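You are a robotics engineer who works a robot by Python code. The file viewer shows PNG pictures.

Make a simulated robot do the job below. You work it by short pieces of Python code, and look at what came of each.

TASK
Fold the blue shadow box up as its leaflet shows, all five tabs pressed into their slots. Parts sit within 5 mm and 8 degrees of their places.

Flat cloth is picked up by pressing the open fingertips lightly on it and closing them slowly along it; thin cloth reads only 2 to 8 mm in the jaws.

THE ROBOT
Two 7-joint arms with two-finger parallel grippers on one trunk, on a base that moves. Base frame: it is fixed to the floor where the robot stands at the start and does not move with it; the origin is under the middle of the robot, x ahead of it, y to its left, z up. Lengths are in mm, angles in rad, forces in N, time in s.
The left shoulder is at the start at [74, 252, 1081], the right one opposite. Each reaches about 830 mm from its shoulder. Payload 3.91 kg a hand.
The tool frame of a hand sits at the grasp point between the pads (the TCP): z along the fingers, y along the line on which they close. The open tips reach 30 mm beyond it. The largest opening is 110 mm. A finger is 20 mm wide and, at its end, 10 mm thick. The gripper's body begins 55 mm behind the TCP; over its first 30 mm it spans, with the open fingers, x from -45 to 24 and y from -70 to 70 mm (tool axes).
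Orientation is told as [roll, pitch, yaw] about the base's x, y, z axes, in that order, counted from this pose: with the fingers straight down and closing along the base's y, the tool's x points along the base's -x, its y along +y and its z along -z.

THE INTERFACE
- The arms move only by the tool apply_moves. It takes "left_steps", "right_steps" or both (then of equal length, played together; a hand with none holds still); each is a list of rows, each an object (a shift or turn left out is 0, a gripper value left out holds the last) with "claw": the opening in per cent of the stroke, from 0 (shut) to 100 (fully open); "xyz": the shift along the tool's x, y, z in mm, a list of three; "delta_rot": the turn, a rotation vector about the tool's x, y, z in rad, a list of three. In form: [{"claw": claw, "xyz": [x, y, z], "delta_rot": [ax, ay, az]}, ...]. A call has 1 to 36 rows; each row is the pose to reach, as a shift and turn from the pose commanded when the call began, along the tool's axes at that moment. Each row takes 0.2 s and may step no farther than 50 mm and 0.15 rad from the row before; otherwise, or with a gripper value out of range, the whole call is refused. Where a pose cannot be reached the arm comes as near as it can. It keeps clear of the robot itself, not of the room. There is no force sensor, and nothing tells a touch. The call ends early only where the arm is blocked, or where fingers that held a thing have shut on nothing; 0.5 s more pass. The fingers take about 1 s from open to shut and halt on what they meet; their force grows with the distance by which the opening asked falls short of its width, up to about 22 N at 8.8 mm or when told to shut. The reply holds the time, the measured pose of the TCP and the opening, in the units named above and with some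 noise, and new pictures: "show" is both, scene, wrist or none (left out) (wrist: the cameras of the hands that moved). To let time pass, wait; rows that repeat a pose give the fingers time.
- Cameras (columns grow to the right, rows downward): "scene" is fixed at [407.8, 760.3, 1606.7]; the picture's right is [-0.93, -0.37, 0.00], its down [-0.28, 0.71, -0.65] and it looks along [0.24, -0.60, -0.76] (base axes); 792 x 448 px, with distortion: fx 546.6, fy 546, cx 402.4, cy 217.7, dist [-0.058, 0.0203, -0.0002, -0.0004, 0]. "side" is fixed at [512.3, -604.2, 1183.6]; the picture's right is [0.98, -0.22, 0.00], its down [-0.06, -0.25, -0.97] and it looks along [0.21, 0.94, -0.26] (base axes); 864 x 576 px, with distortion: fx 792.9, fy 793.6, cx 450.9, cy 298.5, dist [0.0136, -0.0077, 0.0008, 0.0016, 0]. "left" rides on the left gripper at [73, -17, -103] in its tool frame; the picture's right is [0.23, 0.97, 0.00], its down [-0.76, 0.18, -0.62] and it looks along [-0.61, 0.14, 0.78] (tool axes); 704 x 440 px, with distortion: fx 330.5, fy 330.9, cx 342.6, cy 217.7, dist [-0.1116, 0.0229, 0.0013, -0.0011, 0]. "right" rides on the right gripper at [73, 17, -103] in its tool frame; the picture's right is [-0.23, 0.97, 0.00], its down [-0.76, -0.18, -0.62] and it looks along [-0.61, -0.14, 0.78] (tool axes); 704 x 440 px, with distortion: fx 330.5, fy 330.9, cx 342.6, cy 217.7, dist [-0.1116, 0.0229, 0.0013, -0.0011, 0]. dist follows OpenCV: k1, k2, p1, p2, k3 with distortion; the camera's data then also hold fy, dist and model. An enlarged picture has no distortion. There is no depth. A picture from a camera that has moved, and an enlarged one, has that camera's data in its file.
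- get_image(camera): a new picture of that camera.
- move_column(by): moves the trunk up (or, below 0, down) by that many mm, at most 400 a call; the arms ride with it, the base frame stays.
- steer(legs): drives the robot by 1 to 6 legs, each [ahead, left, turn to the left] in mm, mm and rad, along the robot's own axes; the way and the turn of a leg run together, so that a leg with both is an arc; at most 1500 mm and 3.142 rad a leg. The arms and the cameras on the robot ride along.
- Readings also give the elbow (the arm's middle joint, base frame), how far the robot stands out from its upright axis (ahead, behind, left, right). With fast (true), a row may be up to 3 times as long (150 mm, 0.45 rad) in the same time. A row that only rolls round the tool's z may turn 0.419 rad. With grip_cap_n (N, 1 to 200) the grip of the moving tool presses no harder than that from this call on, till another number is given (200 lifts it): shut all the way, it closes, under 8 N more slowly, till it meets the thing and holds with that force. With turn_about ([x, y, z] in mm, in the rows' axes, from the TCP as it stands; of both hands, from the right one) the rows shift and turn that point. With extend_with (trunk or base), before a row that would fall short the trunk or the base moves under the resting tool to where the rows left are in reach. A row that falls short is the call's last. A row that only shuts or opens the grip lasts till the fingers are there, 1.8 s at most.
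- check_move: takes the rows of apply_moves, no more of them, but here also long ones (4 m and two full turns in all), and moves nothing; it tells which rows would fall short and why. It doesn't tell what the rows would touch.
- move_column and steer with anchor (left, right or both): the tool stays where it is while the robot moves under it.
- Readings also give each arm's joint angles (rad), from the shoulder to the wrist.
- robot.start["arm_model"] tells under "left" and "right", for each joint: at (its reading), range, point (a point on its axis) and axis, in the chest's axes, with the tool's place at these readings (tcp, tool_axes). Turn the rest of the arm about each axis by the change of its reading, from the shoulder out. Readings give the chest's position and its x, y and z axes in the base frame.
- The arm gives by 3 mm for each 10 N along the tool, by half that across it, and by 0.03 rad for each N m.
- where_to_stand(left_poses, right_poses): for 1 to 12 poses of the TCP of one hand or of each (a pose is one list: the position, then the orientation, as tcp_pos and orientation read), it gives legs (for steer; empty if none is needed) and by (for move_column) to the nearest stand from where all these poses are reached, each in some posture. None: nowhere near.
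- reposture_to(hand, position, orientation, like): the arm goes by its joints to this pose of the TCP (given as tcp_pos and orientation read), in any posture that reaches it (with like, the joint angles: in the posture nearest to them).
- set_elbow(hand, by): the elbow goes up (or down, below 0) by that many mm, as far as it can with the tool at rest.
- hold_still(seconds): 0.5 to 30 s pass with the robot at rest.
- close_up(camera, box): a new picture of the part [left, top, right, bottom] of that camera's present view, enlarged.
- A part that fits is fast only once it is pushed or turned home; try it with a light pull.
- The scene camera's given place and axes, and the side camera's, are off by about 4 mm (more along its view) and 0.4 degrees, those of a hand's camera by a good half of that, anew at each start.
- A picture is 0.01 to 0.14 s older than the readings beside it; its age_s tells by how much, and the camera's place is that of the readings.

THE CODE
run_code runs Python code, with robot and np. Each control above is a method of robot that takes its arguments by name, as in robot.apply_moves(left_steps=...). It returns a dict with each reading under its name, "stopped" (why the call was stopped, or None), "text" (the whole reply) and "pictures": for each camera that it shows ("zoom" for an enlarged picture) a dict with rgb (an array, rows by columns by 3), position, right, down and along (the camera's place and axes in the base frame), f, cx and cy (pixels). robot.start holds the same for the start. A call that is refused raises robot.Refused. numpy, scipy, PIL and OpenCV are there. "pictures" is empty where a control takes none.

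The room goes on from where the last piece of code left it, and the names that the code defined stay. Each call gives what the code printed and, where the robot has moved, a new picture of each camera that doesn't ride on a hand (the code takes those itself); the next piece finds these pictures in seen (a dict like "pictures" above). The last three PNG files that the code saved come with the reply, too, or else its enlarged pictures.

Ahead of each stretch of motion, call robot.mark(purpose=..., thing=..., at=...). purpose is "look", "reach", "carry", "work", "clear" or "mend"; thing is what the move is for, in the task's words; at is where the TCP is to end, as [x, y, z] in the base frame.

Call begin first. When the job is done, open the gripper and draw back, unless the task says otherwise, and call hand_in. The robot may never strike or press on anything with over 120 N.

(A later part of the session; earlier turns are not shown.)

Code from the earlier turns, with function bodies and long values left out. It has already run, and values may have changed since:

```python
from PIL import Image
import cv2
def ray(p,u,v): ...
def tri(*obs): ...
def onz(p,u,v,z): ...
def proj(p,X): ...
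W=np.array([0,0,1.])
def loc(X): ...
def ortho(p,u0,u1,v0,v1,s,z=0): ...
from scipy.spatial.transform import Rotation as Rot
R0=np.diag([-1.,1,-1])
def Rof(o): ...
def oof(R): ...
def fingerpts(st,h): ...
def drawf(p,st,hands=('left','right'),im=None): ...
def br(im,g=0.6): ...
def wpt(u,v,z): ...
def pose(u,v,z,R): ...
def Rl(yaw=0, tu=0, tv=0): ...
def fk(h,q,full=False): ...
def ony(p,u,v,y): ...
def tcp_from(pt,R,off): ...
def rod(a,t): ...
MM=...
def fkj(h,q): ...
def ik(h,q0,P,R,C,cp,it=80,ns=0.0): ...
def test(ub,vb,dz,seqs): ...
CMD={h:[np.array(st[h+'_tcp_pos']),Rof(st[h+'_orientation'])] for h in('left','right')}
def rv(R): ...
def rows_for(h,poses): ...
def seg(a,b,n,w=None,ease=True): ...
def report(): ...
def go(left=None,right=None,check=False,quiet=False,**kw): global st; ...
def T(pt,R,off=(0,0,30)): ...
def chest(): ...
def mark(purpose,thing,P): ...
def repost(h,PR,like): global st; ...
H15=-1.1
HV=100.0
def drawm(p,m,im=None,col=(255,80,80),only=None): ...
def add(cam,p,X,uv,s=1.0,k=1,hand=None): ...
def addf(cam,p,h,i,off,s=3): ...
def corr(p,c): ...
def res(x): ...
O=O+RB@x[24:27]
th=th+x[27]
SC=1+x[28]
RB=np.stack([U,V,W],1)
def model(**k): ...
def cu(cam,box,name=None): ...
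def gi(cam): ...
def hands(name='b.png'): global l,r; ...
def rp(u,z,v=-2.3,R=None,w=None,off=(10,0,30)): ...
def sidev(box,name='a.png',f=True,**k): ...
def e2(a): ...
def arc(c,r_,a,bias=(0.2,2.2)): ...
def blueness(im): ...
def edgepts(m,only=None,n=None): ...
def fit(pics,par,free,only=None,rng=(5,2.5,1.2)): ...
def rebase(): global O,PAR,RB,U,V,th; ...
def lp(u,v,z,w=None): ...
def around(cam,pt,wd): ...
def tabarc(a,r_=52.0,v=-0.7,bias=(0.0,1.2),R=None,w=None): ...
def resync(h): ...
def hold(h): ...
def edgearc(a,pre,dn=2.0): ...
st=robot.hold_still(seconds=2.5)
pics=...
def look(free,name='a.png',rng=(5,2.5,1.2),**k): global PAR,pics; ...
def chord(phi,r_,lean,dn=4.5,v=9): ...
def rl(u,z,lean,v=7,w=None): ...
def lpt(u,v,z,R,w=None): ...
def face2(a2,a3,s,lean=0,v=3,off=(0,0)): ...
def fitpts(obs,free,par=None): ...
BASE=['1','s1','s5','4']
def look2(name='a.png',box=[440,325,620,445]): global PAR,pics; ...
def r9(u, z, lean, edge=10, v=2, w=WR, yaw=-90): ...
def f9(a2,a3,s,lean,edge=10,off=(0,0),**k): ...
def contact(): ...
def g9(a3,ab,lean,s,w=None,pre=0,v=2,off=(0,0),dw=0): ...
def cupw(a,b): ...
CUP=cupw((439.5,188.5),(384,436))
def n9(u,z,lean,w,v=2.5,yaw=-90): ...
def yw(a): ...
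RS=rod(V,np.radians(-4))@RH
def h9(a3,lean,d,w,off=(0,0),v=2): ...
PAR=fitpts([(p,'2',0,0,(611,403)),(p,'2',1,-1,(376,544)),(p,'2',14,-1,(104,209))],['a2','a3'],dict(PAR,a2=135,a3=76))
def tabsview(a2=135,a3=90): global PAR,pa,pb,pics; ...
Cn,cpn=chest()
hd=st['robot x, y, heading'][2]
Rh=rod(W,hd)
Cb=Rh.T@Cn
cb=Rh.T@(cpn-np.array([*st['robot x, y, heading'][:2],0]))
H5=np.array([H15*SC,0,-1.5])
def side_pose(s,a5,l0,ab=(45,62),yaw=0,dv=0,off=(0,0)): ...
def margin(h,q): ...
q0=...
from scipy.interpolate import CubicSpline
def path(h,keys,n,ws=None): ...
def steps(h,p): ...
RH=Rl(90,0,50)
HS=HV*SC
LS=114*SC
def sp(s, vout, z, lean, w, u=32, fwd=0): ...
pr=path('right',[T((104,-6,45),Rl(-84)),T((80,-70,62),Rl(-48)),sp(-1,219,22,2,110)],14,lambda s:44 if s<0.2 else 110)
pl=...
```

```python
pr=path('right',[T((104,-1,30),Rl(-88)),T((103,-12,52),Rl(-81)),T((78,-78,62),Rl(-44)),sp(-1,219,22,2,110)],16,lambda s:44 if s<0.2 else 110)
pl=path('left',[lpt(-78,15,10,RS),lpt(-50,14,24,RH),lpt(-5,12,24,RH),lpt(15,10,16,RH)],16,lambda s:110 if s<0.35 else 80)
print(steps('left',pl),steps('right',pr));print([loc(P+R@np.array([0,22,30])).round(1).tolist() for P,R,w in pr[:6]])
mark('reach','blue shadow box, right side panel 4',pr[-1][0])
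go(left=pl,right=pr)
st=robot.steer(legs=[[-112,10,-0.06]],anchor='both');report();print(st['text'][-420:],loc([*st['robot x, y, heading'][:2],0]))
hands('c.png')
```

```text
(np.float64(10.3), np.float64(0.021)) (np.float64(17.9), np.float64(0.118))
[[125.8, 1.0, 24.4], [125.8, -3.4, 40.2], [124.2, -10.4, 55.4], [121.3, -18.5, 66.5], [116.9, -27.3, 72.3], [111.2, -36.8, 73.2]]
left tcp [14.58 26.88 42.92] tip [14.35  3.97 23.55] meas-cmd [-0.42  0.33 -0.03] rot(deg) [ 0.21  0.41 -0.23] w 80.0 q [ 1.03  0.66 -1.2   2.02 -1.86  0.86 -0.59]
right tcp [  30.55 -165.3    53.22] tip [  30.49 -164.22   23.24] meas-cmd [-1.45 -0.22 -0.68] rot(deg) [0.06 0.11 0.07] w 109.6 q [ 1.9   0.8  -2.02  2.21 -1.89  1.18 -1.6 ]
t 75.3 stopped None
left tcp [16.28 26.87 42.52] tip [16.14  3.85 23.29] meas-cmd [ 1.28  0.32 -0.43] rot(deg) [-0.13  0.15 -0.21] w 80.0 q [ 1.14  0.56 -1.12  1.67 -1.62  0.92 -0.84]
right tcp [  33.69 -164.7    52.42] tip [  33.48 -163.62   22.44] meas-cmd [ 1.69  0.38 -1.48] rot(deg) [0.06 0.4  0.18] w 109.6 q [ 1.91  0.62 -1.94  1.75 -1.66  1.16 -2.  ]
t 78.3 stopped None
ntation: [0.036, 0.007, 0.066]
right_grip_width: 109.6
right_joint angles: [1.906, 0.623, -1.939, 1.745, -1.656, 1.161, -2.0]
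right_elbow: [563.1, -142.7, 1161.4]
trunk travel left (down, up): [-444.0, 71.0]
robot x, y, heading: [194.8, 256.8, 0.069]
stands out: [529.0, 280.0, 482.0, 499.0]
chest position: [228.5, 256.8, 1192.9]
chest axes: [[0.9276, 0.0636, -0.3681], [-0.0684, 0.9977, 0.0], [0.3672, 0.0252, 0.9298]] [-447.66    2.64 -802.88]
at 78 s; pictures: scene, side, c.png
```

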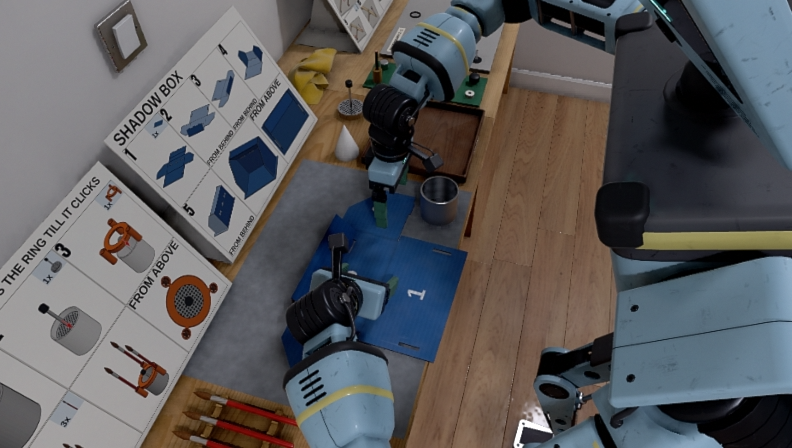

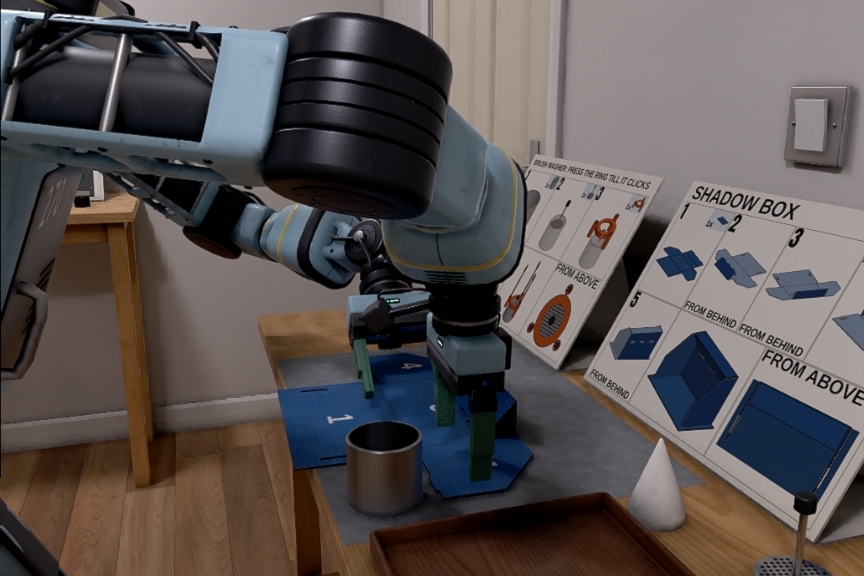

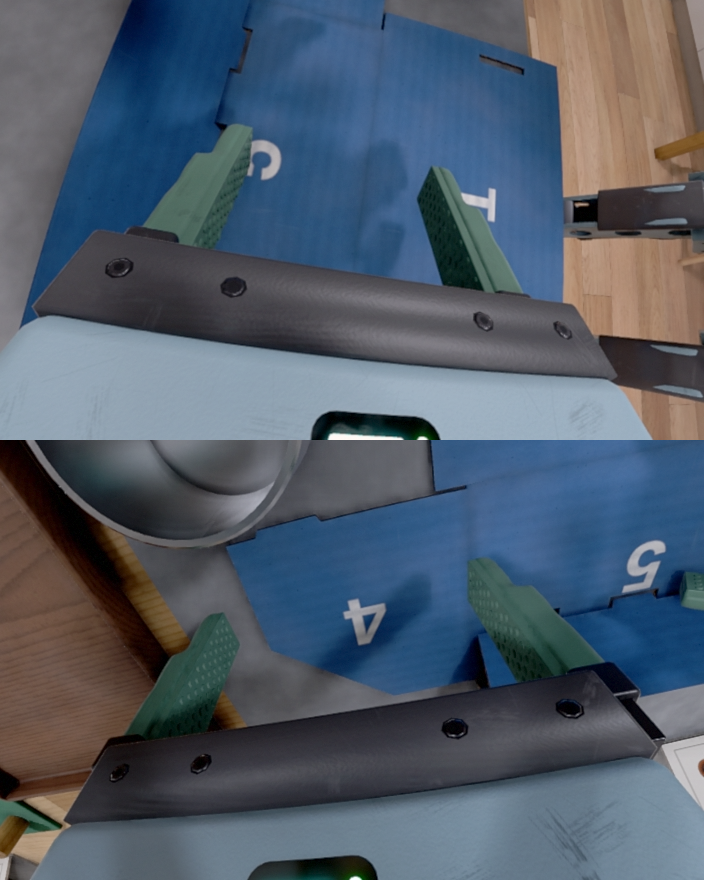

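```python
resync('left');resync('right')
def look3(free,only=BASE,rng=(6,3,1.5),**k):
    global PAR,pics
    PAR.update(k)
    pics=[cu('side',[400,370,600,503]),cu('side',[270,345,470,478]),cu('scene',[255,175,475,400]),cu('right',[130,0,600,294]),cu('left',[130,0,600,294])]
    PAR=fit(pics[:3],PAR,free,only=only,rng=rng)
    m=model(**PAR)
    Image.fromarray(drawf(pics[0],st,im=drawm(pics[0],m))).save('a.png')
    Image.fromarray(np.vstack([drawm(pics[4],m),drawm(pics[3],m)])).save('b.png')
look3(['du','dv','dy'],a5=0,dz=0.3);rebase();RH=Rl(90,0,50)
def sarc(s,a,pre,lean,w=110,u=32,dn=0):
    p=np.array([HS,-1.5])+(LS-pre)*e2(a)+1.5*e2(a-90);return sp(s,p[0],p[1]-dn,lean,w,u)
pl=[lp(15,10,6),lp(15,10,0),lp(15,10,-6),lp(15,10,-11)]
pr=[sp(-1,218,12,2,110),sp(-1,217.5,3,2,110),sp(-1,217.5,-2,2,110),sp(-1,217,-5,2,110),sp(-1,214,-5.5,2,110),sp(-1,211,-5.5,2,110),sp(-1,209.5,-5.5,2,110)]
mark('reach','blue shadow box, edge of right side panel 4',pr[-1][0])
go(left=pl,right=pr)
pr=[sarc(-1,0.5,4.6,2),sarc(-1,3,4.6,5),sarc(-1,7,4.7,11),sarc(-1,12,4.9,18),sarc(-1,17,5.1,24)]
mark('work','blue shadow box, fold right side panel 4',pr[-1][0])
go(left=hold('left'),right=pr)
look3(['du','dv','dy','aR'],aR=16)
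p=around('right',(32,-208,30),130);Image.fromarray(br(p['rgb'],0.55)).save('c.png')
```

```text
{'du': -0.02, 'dv': 0.24, 'dy': 0.01} n [49, 113, 164] med 0.22
left tcp [15.1  26.71 26.32] tip [15.06  3.3   7.55] meas-cmd [ 0.1   0.15 10.37] rot(deg) [-1.28 -0.11 -0.2 ] w 79.8 q [ 1.11  0.55 -1.11  1.62 -1.6   0.89 -0.91]
right tcp [  31.64 -159.1    28.32] tip [  31.73 -158.32   -1.67] meas-cmd [-0.36 -3.52  1.92] rot(deg) [-0.51 -0.17  0.23] w 110.0 q [ 1.86  0.59 -1.95  1.71 -1.71  1.13 -1.97]
t 79.9 stopped None
left tcp [16.83 27.1  26.02] tip [16.79  3.69  7.25] meas-cmd [ 1.83  0.55 10.07] rot(deg) [-1.28 -0.11 -0.2 ] w 80.0 q [ 1.11  0.55 -1.11  1.62 -1.6   0.89 -0.91]
right tcp [  30.92 -169.07   80.62] tip [  31.04 -156.9    53.2 ] meas-cmd [-1.08 -1.75  1.81] rot(deg) [-0.05 -0.23 -0.06] w 109.6 q [ 1.81  0.84 -1.78  1.8  -1.47  0.95 -2.26]
t 81.3 stopped None
{'du': -0.08, 'dv': -0.02, 'dy': -0.03, 'aR': -0.06} n [52, 116, 165] med 0.19
at 81 s; pictures: scene, side, a.png, b.png, c.png
```

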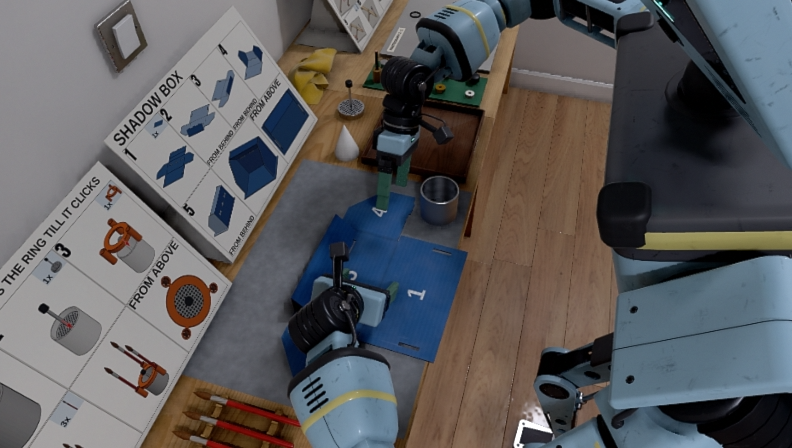

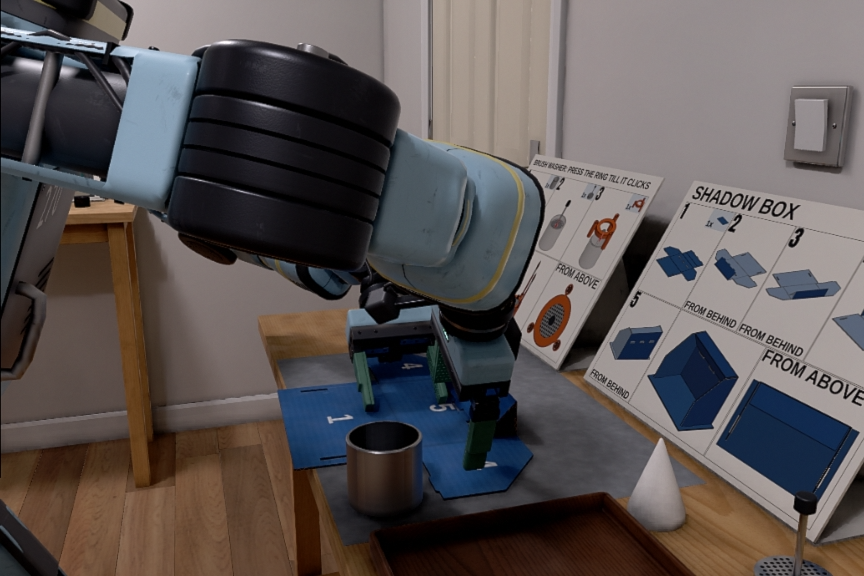

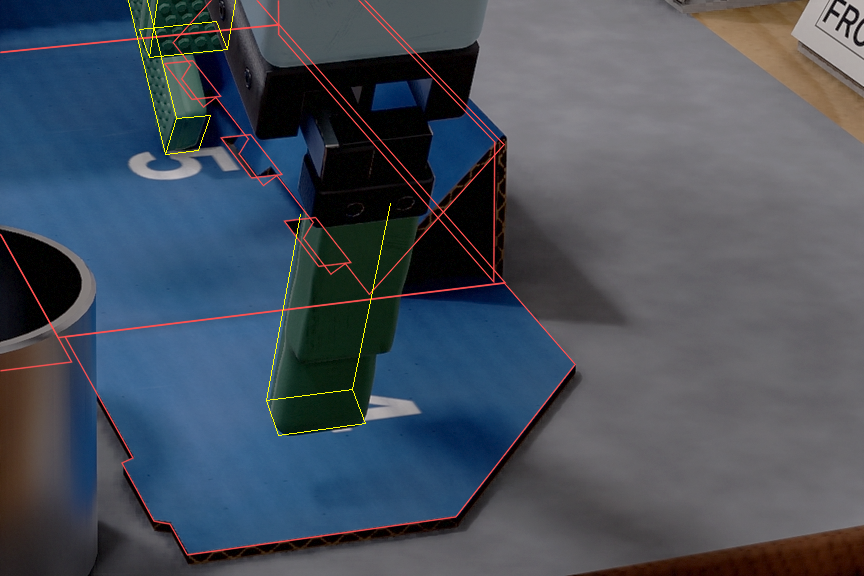

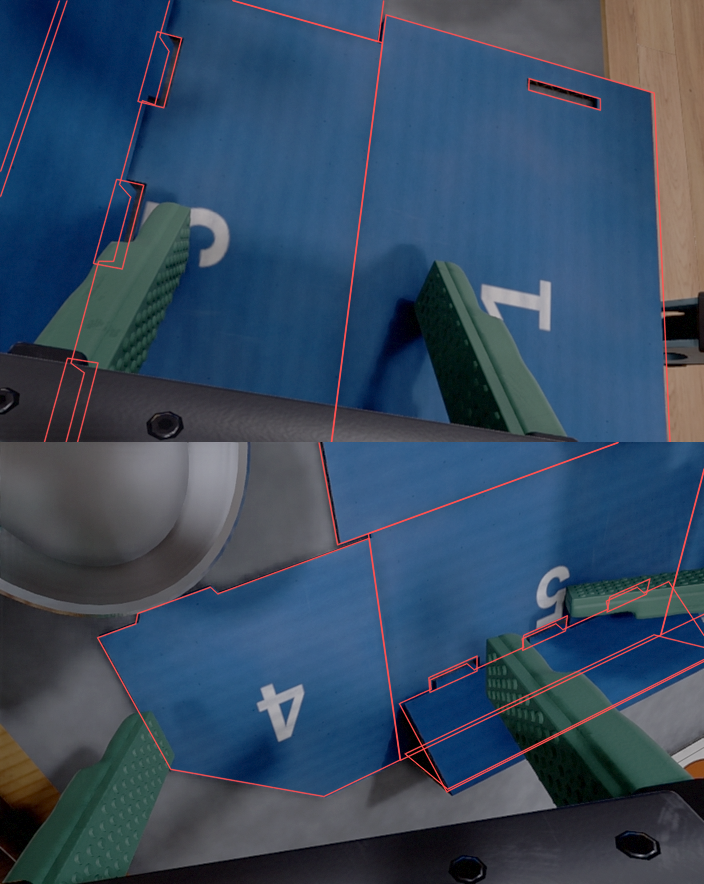

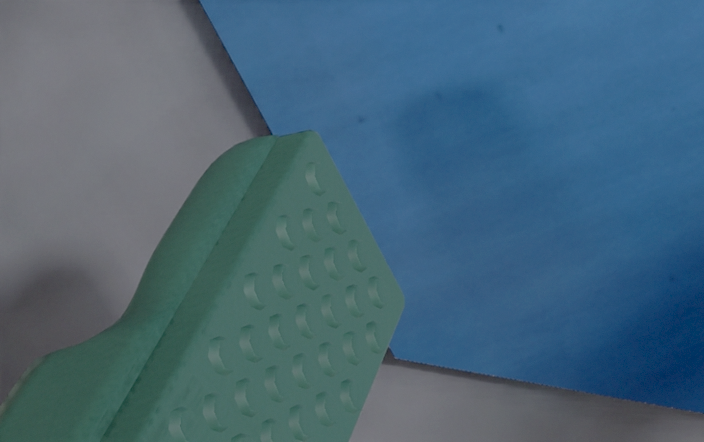

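```python
pr=[sp(-1,211,20,17,110),sp(-1,216,10,9,110),sp(-1,217,1,3,110),sp(-1,216.5,-4.5,2,110),sp(-1,214,-7,2,110),sp(-1,210,-7,2,110),sp(-1,206.5,-7,2.3,110)]
print(steps('right',pr))
mark('mend','blue shadow box, edge of right side panel 4',pr[-1][0])
go(left=hold('left'),right=pr)
look3(['du','dv','dy','aR'],aR=0)
p=around('right',(32,-214,0),120);p2=around('side',(32,-214,5),100);Image.fromarray(br(np.vstack([cv2.resize(p['rgb'],(864,542)),p2['rgb']]),0.55)).save('c.png')
```

```text
(np.float64(16.6), np.float64(0.14))
left tcp [15.45 25.88 26.12] tip [15.41  2.48  7.35] meas-cmd [ 0.45 -0.67 10.17] rot(deg) [-1.28 -0.11 -0.2 ] w 79.7 q [ 1.11  0.54 -1.11  1.62 -1.6   0.89 -0.91]
right tcp [  31.31 -159.58   27.62] tip [  31.56 -158.83   -2.37] meas-cmd [-0.69 -6.83  2.43] rot(deg) [-0.87 -0.46 -0.23] w 110.1 q [ 1.85  0.59 -1.95  1.71 -1.71  1.14 -1.97]
t 82.9 stopped None
{'du': -0.04, 'dv': 0.09, 'dy': -0.01, 'aR': -0.15} n [39, 98, 156] med 0.2
at 83 s; pictures: scene, side, a.png, b.png, c.png
```

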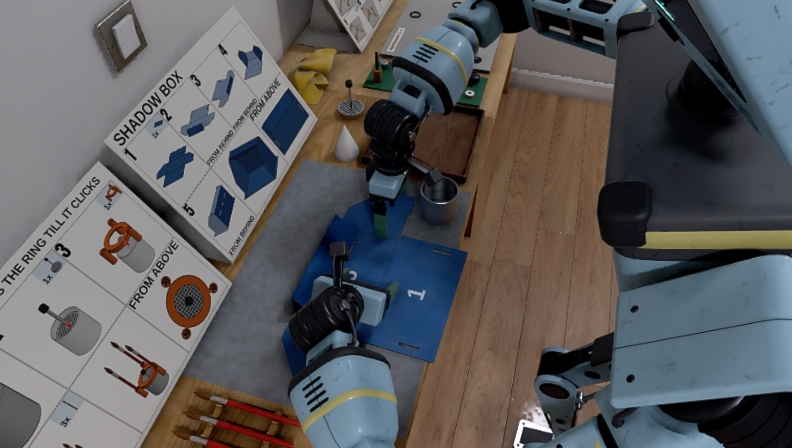

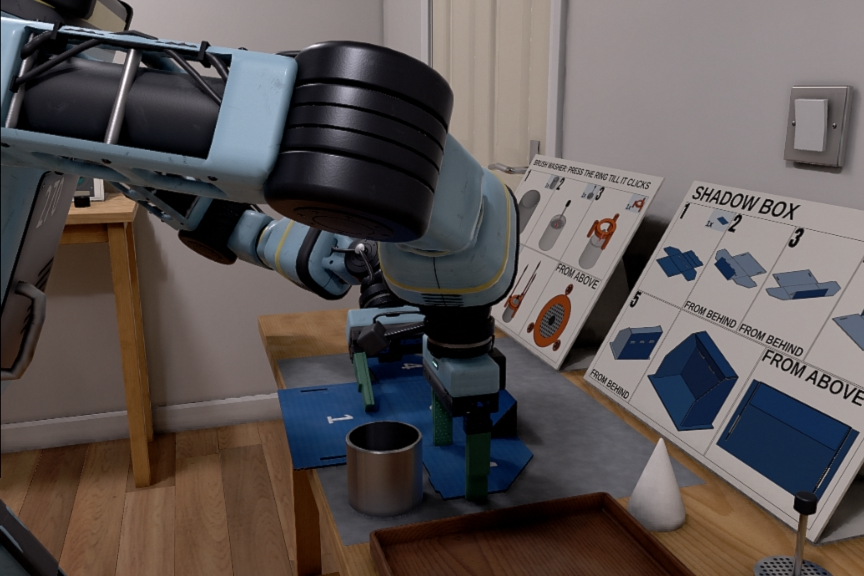

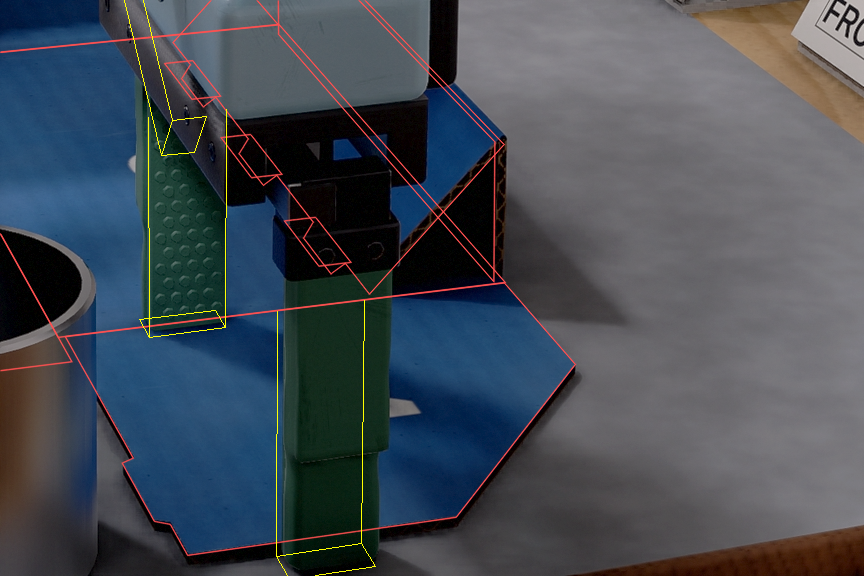

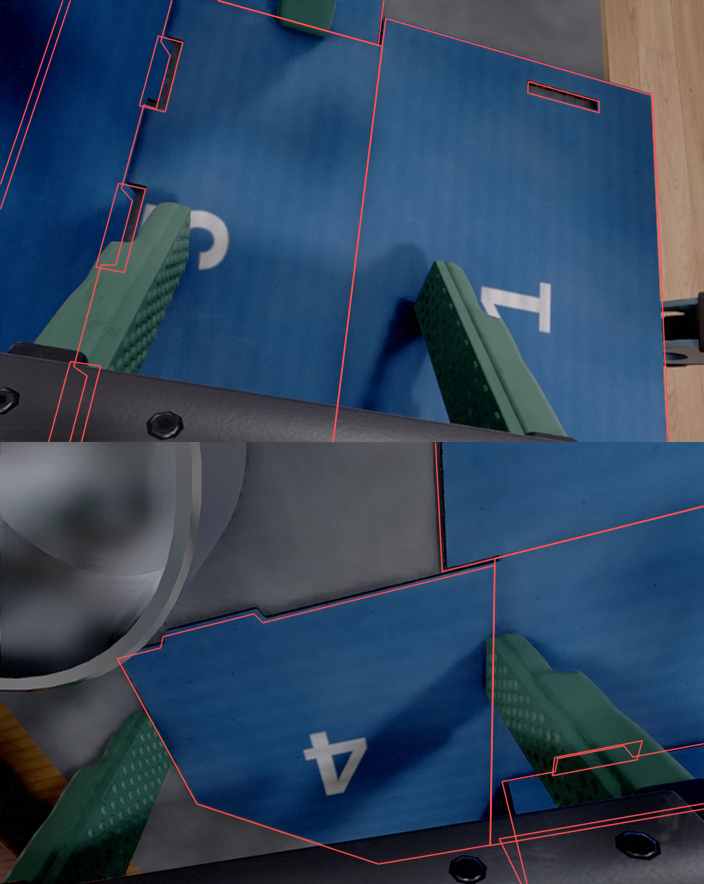

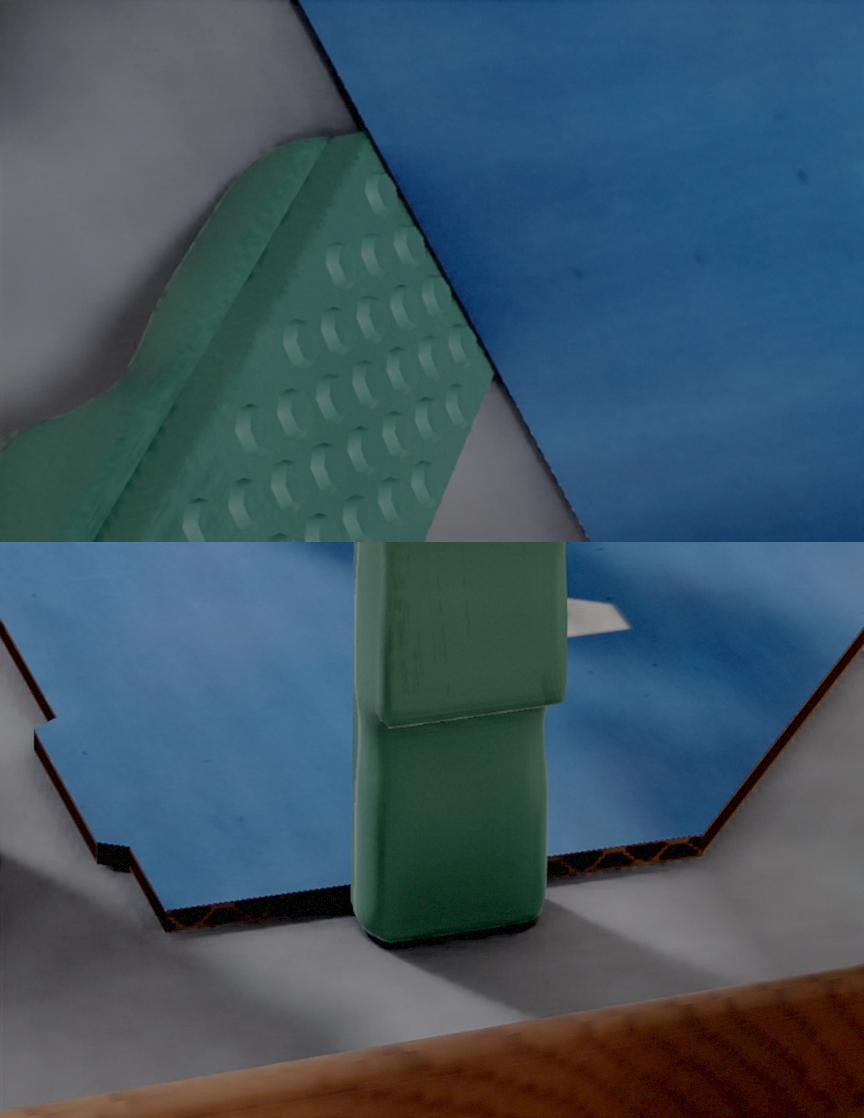

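```python
pr=[sp(-1,206.8,-7,3.6,110),sp(-1,206.8,-7,4,110)]
pr+=[sarc(-1,0,7.8,4,dn=1.5),sarc(-1,2,7.8,4.5,dn=1.5),sarc(-1,5,7.9,6,dn=1.5),sarc(-1,9,8.1,9,dn=1.5)]
mark('work','blue shadow box, fold right side panel 4',pr[-1][0])
go(left=hold('left'),right=pr)
look3(['du','dv','dy','aR'],aR=7)
def tipview(s,a):
    pt=(32,s*(HS+LS*np.cos(np.radians(a))),LS*np.sin(np.radians(a)))
    p=around('right' if s<0 else 'left',pt,120);p2=around('side',pt,100);Image.fromarray(br(np.vstack([cv2.resize(p['rgb'],(864,542)),p2['rgb']]),0.55)).save('c.png')
tipview(-1,9)
```

```text
left tcp [15.87 26.16 26.12] tip [15.83  2.75  7.35] meas-cmd [ 0.87 -0.39 10.17] rot(deg) [-1.28 -0.11 -0.2 ] w 79.6 q [ 1.11  0.55 -1.11  1.62 -1.6   0.89 -0.91]
right tcp [  30.22 -161.02   51.32] tip [  30.53 -156.86   21.61] meas-cmd [-1.78 -5.01  0.93] rot(deg) [-1.04 -0.57 -0.18] w 110.1 q [ 1.86  0.67 -1.9   1.76 -1.66  1.09 -2.03]
t 84.6 stopped None
{'du': -0.4, 'dv': 2.5, 'dy': -0.2, 'aR': 7.81} n [46, 110, 159] med 0.21
at 85 s; pictures: scene, side, a.png, b.png, c.png
```

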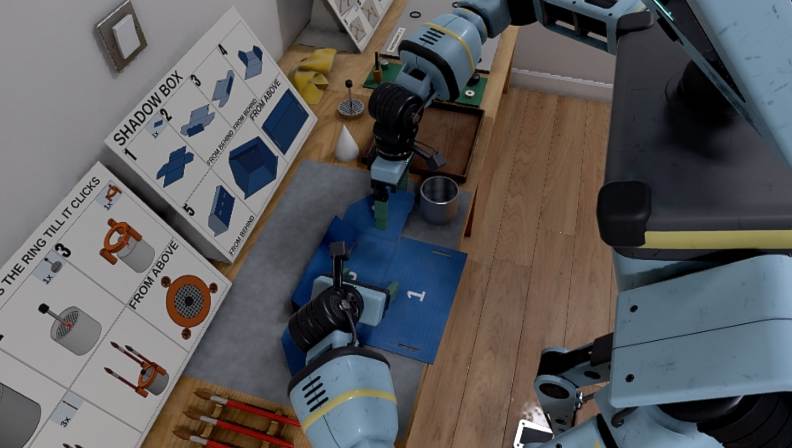

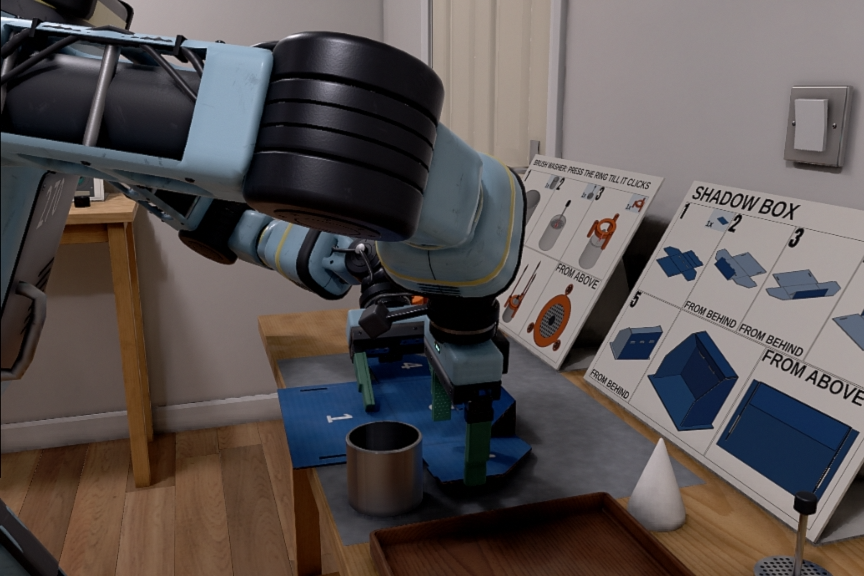

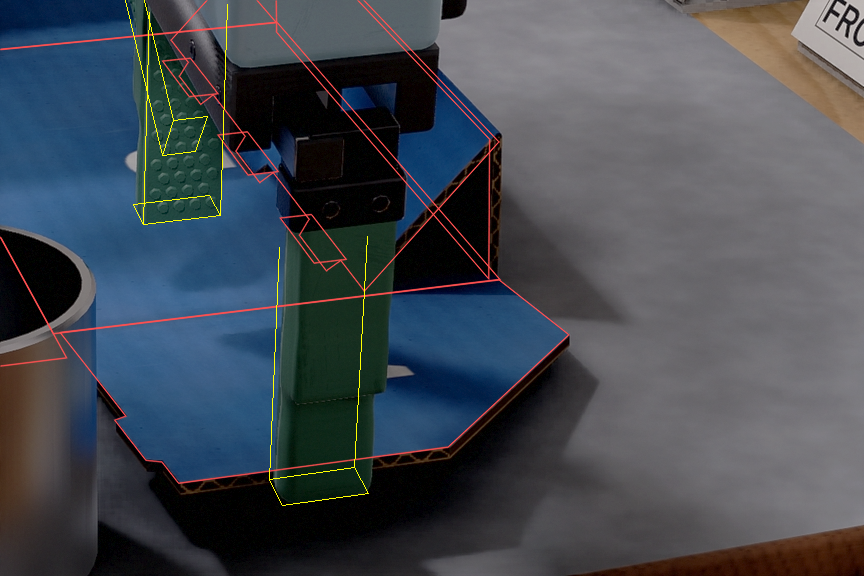

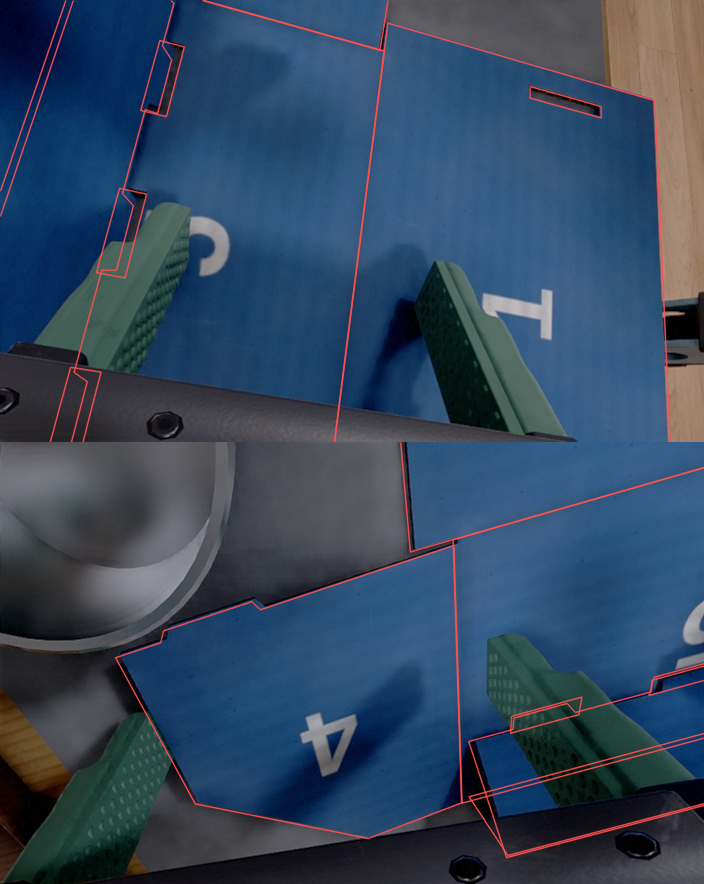

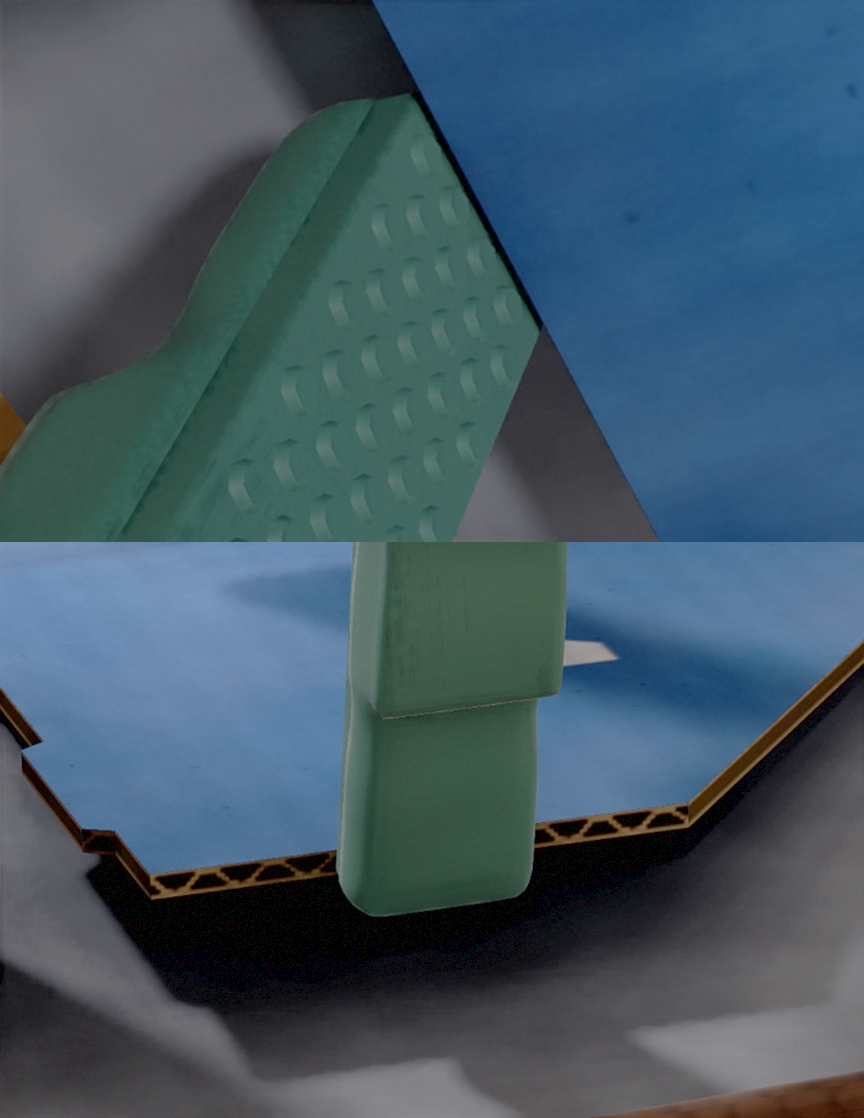

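```python
rebase();RH=Rl(90,0,50)
def sroll(s,a,pre,lean,psi,chi,w=110,u=22,dn=1.5):
    ar=np.radians(a);r_=np.array([0,s*np.cos(ar),np.sin(ar)]);n_=np.array([0,-s*np.sin(ar),np.cos(ar)])
    om=np.cross([1,0,0],-np.radians(psi)*n_-np.radians(chi)*r_)
    R=RB@Rot.from_rotvec(om).as_matrix()@rod(np.array([1.,0,0]),np.radians(-s*lean))@R0
    p=np.array([u,s*HS,-1.5-dn])+(LS-pre)*r_-1.5*n_
    return (*T(p,R,(10,s*w/2,30)),w)
pr=[sroll(-1,*a) for a in[(13,5.8,9,6,-2),(19,6,9,13,-2),(25,6.2,9,19,-1),(31,6.2,10,22,5),(37,6,11,22,12),(43,6.3,12,21,19),(49,7,12,19,25)]]
print(steps('right',pr));go(right=pr,check=True)
mark('work','blue shadow box, fold right side panel 4',pr[-1][0])
go(left=hold('left'),right=pr)
look3(['du','dv','dy','aR'],aR=48,rng=(9,5,3,1.5));tipview(-1,48)
```

```text
(np.float64(11.5), np.float64(0.12))
every row is in reach
left tcp [17.1  23.95 25.52] tip [17.14  0.55  6.75] meas-cmd [ 1.79 -0.15  9.57] rot(deg) [-1.28 -0.11 -0.2 ] w 79.8 q [ 1.11  0.55 -1.11  1.62 -1.6   0.89 -0.91]
right tcp [  50.05 -124.17  106.02] tip [  34.66 -118.27   80.95] meas-cmd [-0.06 -0.44 -1.17] rot(deg) [-0.02 -0.21  0.16] w 109.4 q [ 1.84  0.41 -1.75  1.2  -1.05  1.57 -2.38]
t 86.9 stopped None
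{'du': -0.1, 'dv': 0.81, 'dy': -0.07, 'aR': 47.18} n [11, 105, 128] med 0.22
at 87 s; pictures: scene, side, a.png, b.png, c.png
```

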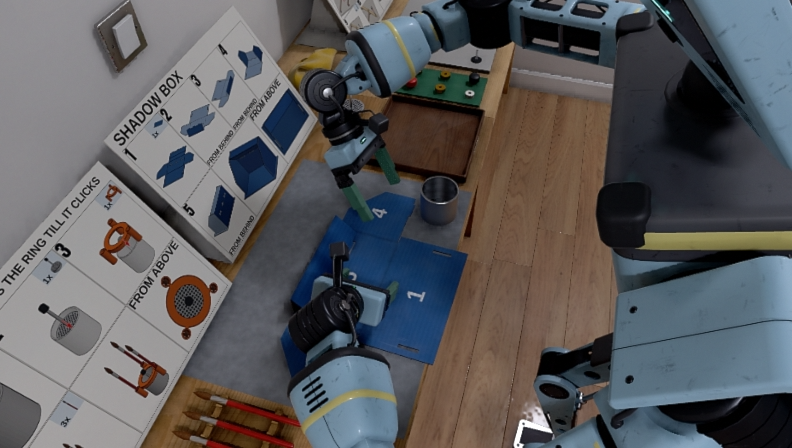

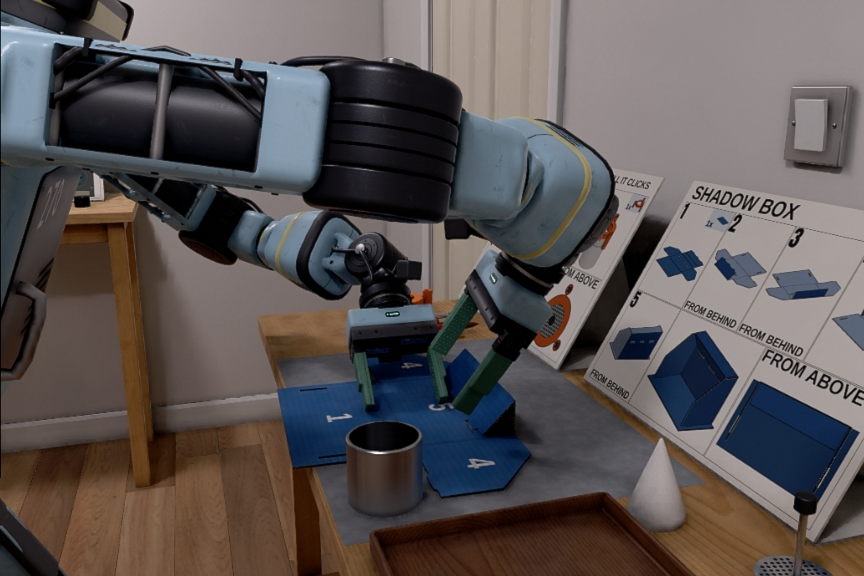

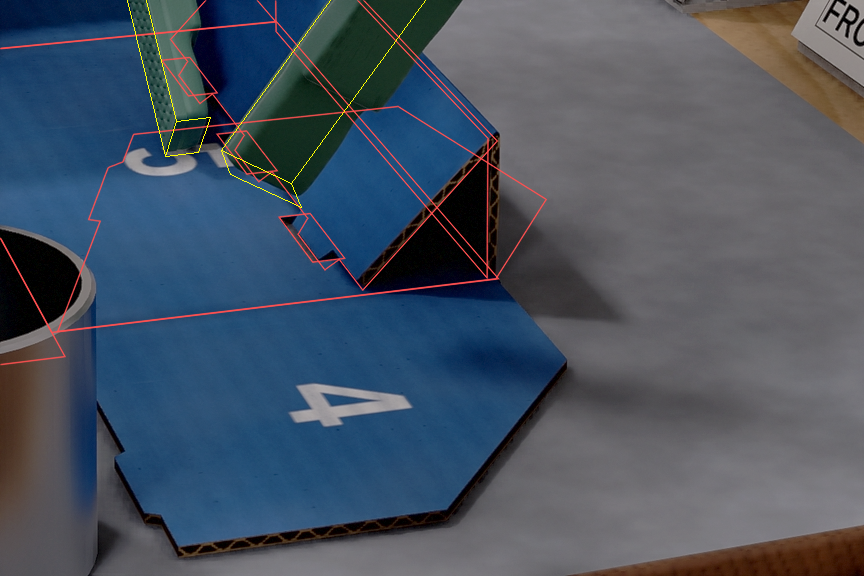

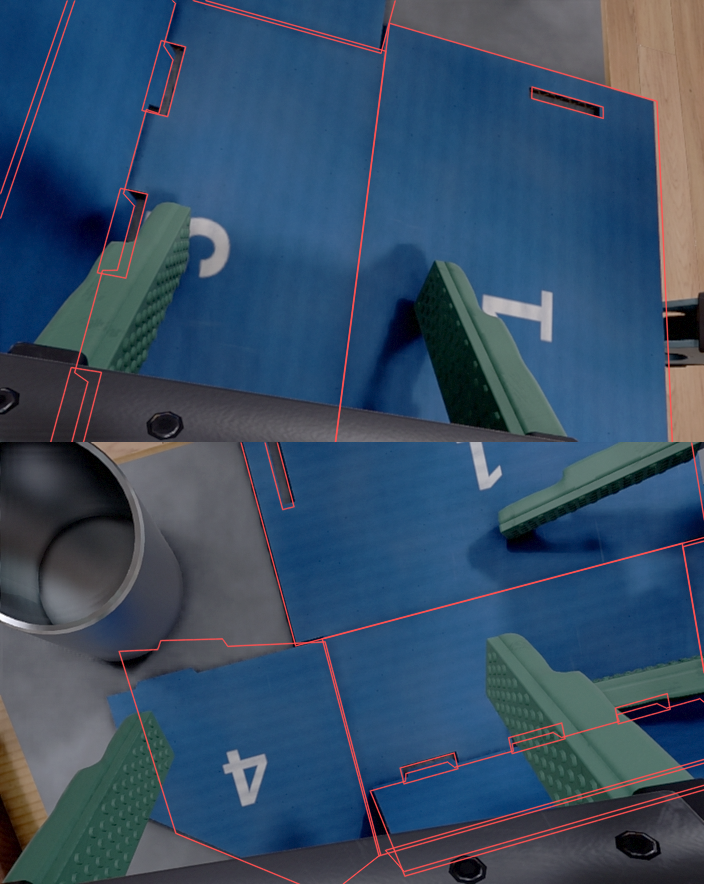

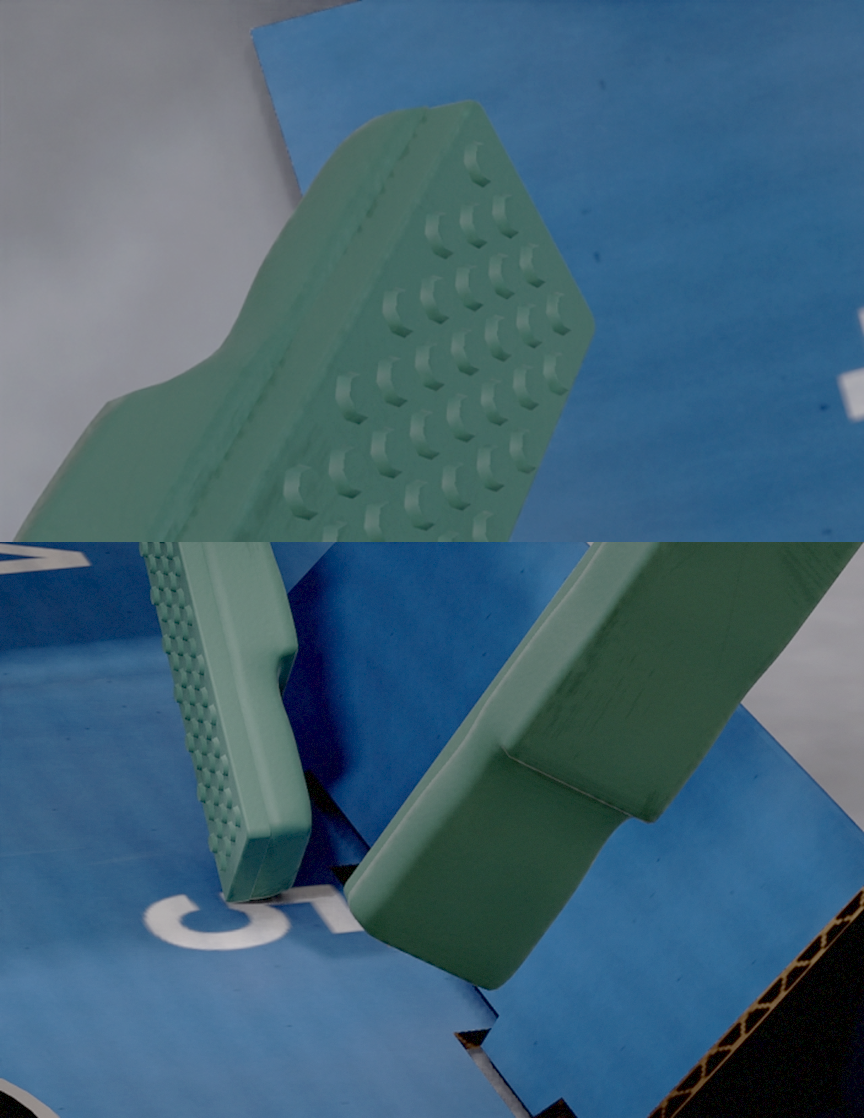

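```python
look3(['du','dv','dy','aR','dz'],aR=1);rebase();RH=Rl(90,0,50)
pr=path('right',[sp(-1,205,42,9,110,u=32,fwd=14),sp(-1,218,6,4,110),sp(-1,217.5,-4,3.8,110)],8,110)
pr+=[sp(-1,215,-6,3.8,110),sp(-1,211.5,-6,3.8,110),sp(-1,208.5,-6,3.8,110)]
pr+=[sarc(-1,1.5,6.5,4.5,dn=3),sarc(-1,4,6.7,6,dn=3),sarc(-1,8,6.9,9,dn=3),sarc(-1,13,7.1,13,dn=3)]
print(steps('right',pr))
mark('mend','blue shadow box, lift right side panel 4',pr[-1][0])
go(left=hold('left'),right=pr)
look3(['du','dv','dy','aR'],aR=12);tipview(-1,12)
```

```text
{'du': -0.11, 'dv': 0.73, 'dy': -0.1, 'aR': 0.07, 'dz': 0.33} n [48, 108, 166] med 0.23
(np.float64(13.9), np.float64(0.118))
left tcp [17.15 22.85 25.52] tip [17.23 -0.55  6.75] meas-cmd [ 1.77 -0.54  9.57] rot(deg) [-1.28 -0.11 -0.2 ] w 79.9 q [ 1.11  0.55 -1.11  1.62 -1.6   0.89 -0.91]
right tcp [  33.07 -162.68   58.22] tip [  33.2  -156.36   28.89] meas-cmd [ 1.07 -4.22 -1.57] rot(deg) [-0.85 -0.23 -0.16] w 109.9 q [ 1.85  0.71 -1.86  1.77 -1.61  1.05 -2.07]
t 90.4 stopped None
{'du': -0.15, 'dv': 1.16, 'dy': 0.0, 'aR': 10.15} n [47, 121, 159] med 0.22
at 90 s; pictures: scene, side, a.png, b.png, c.png
```

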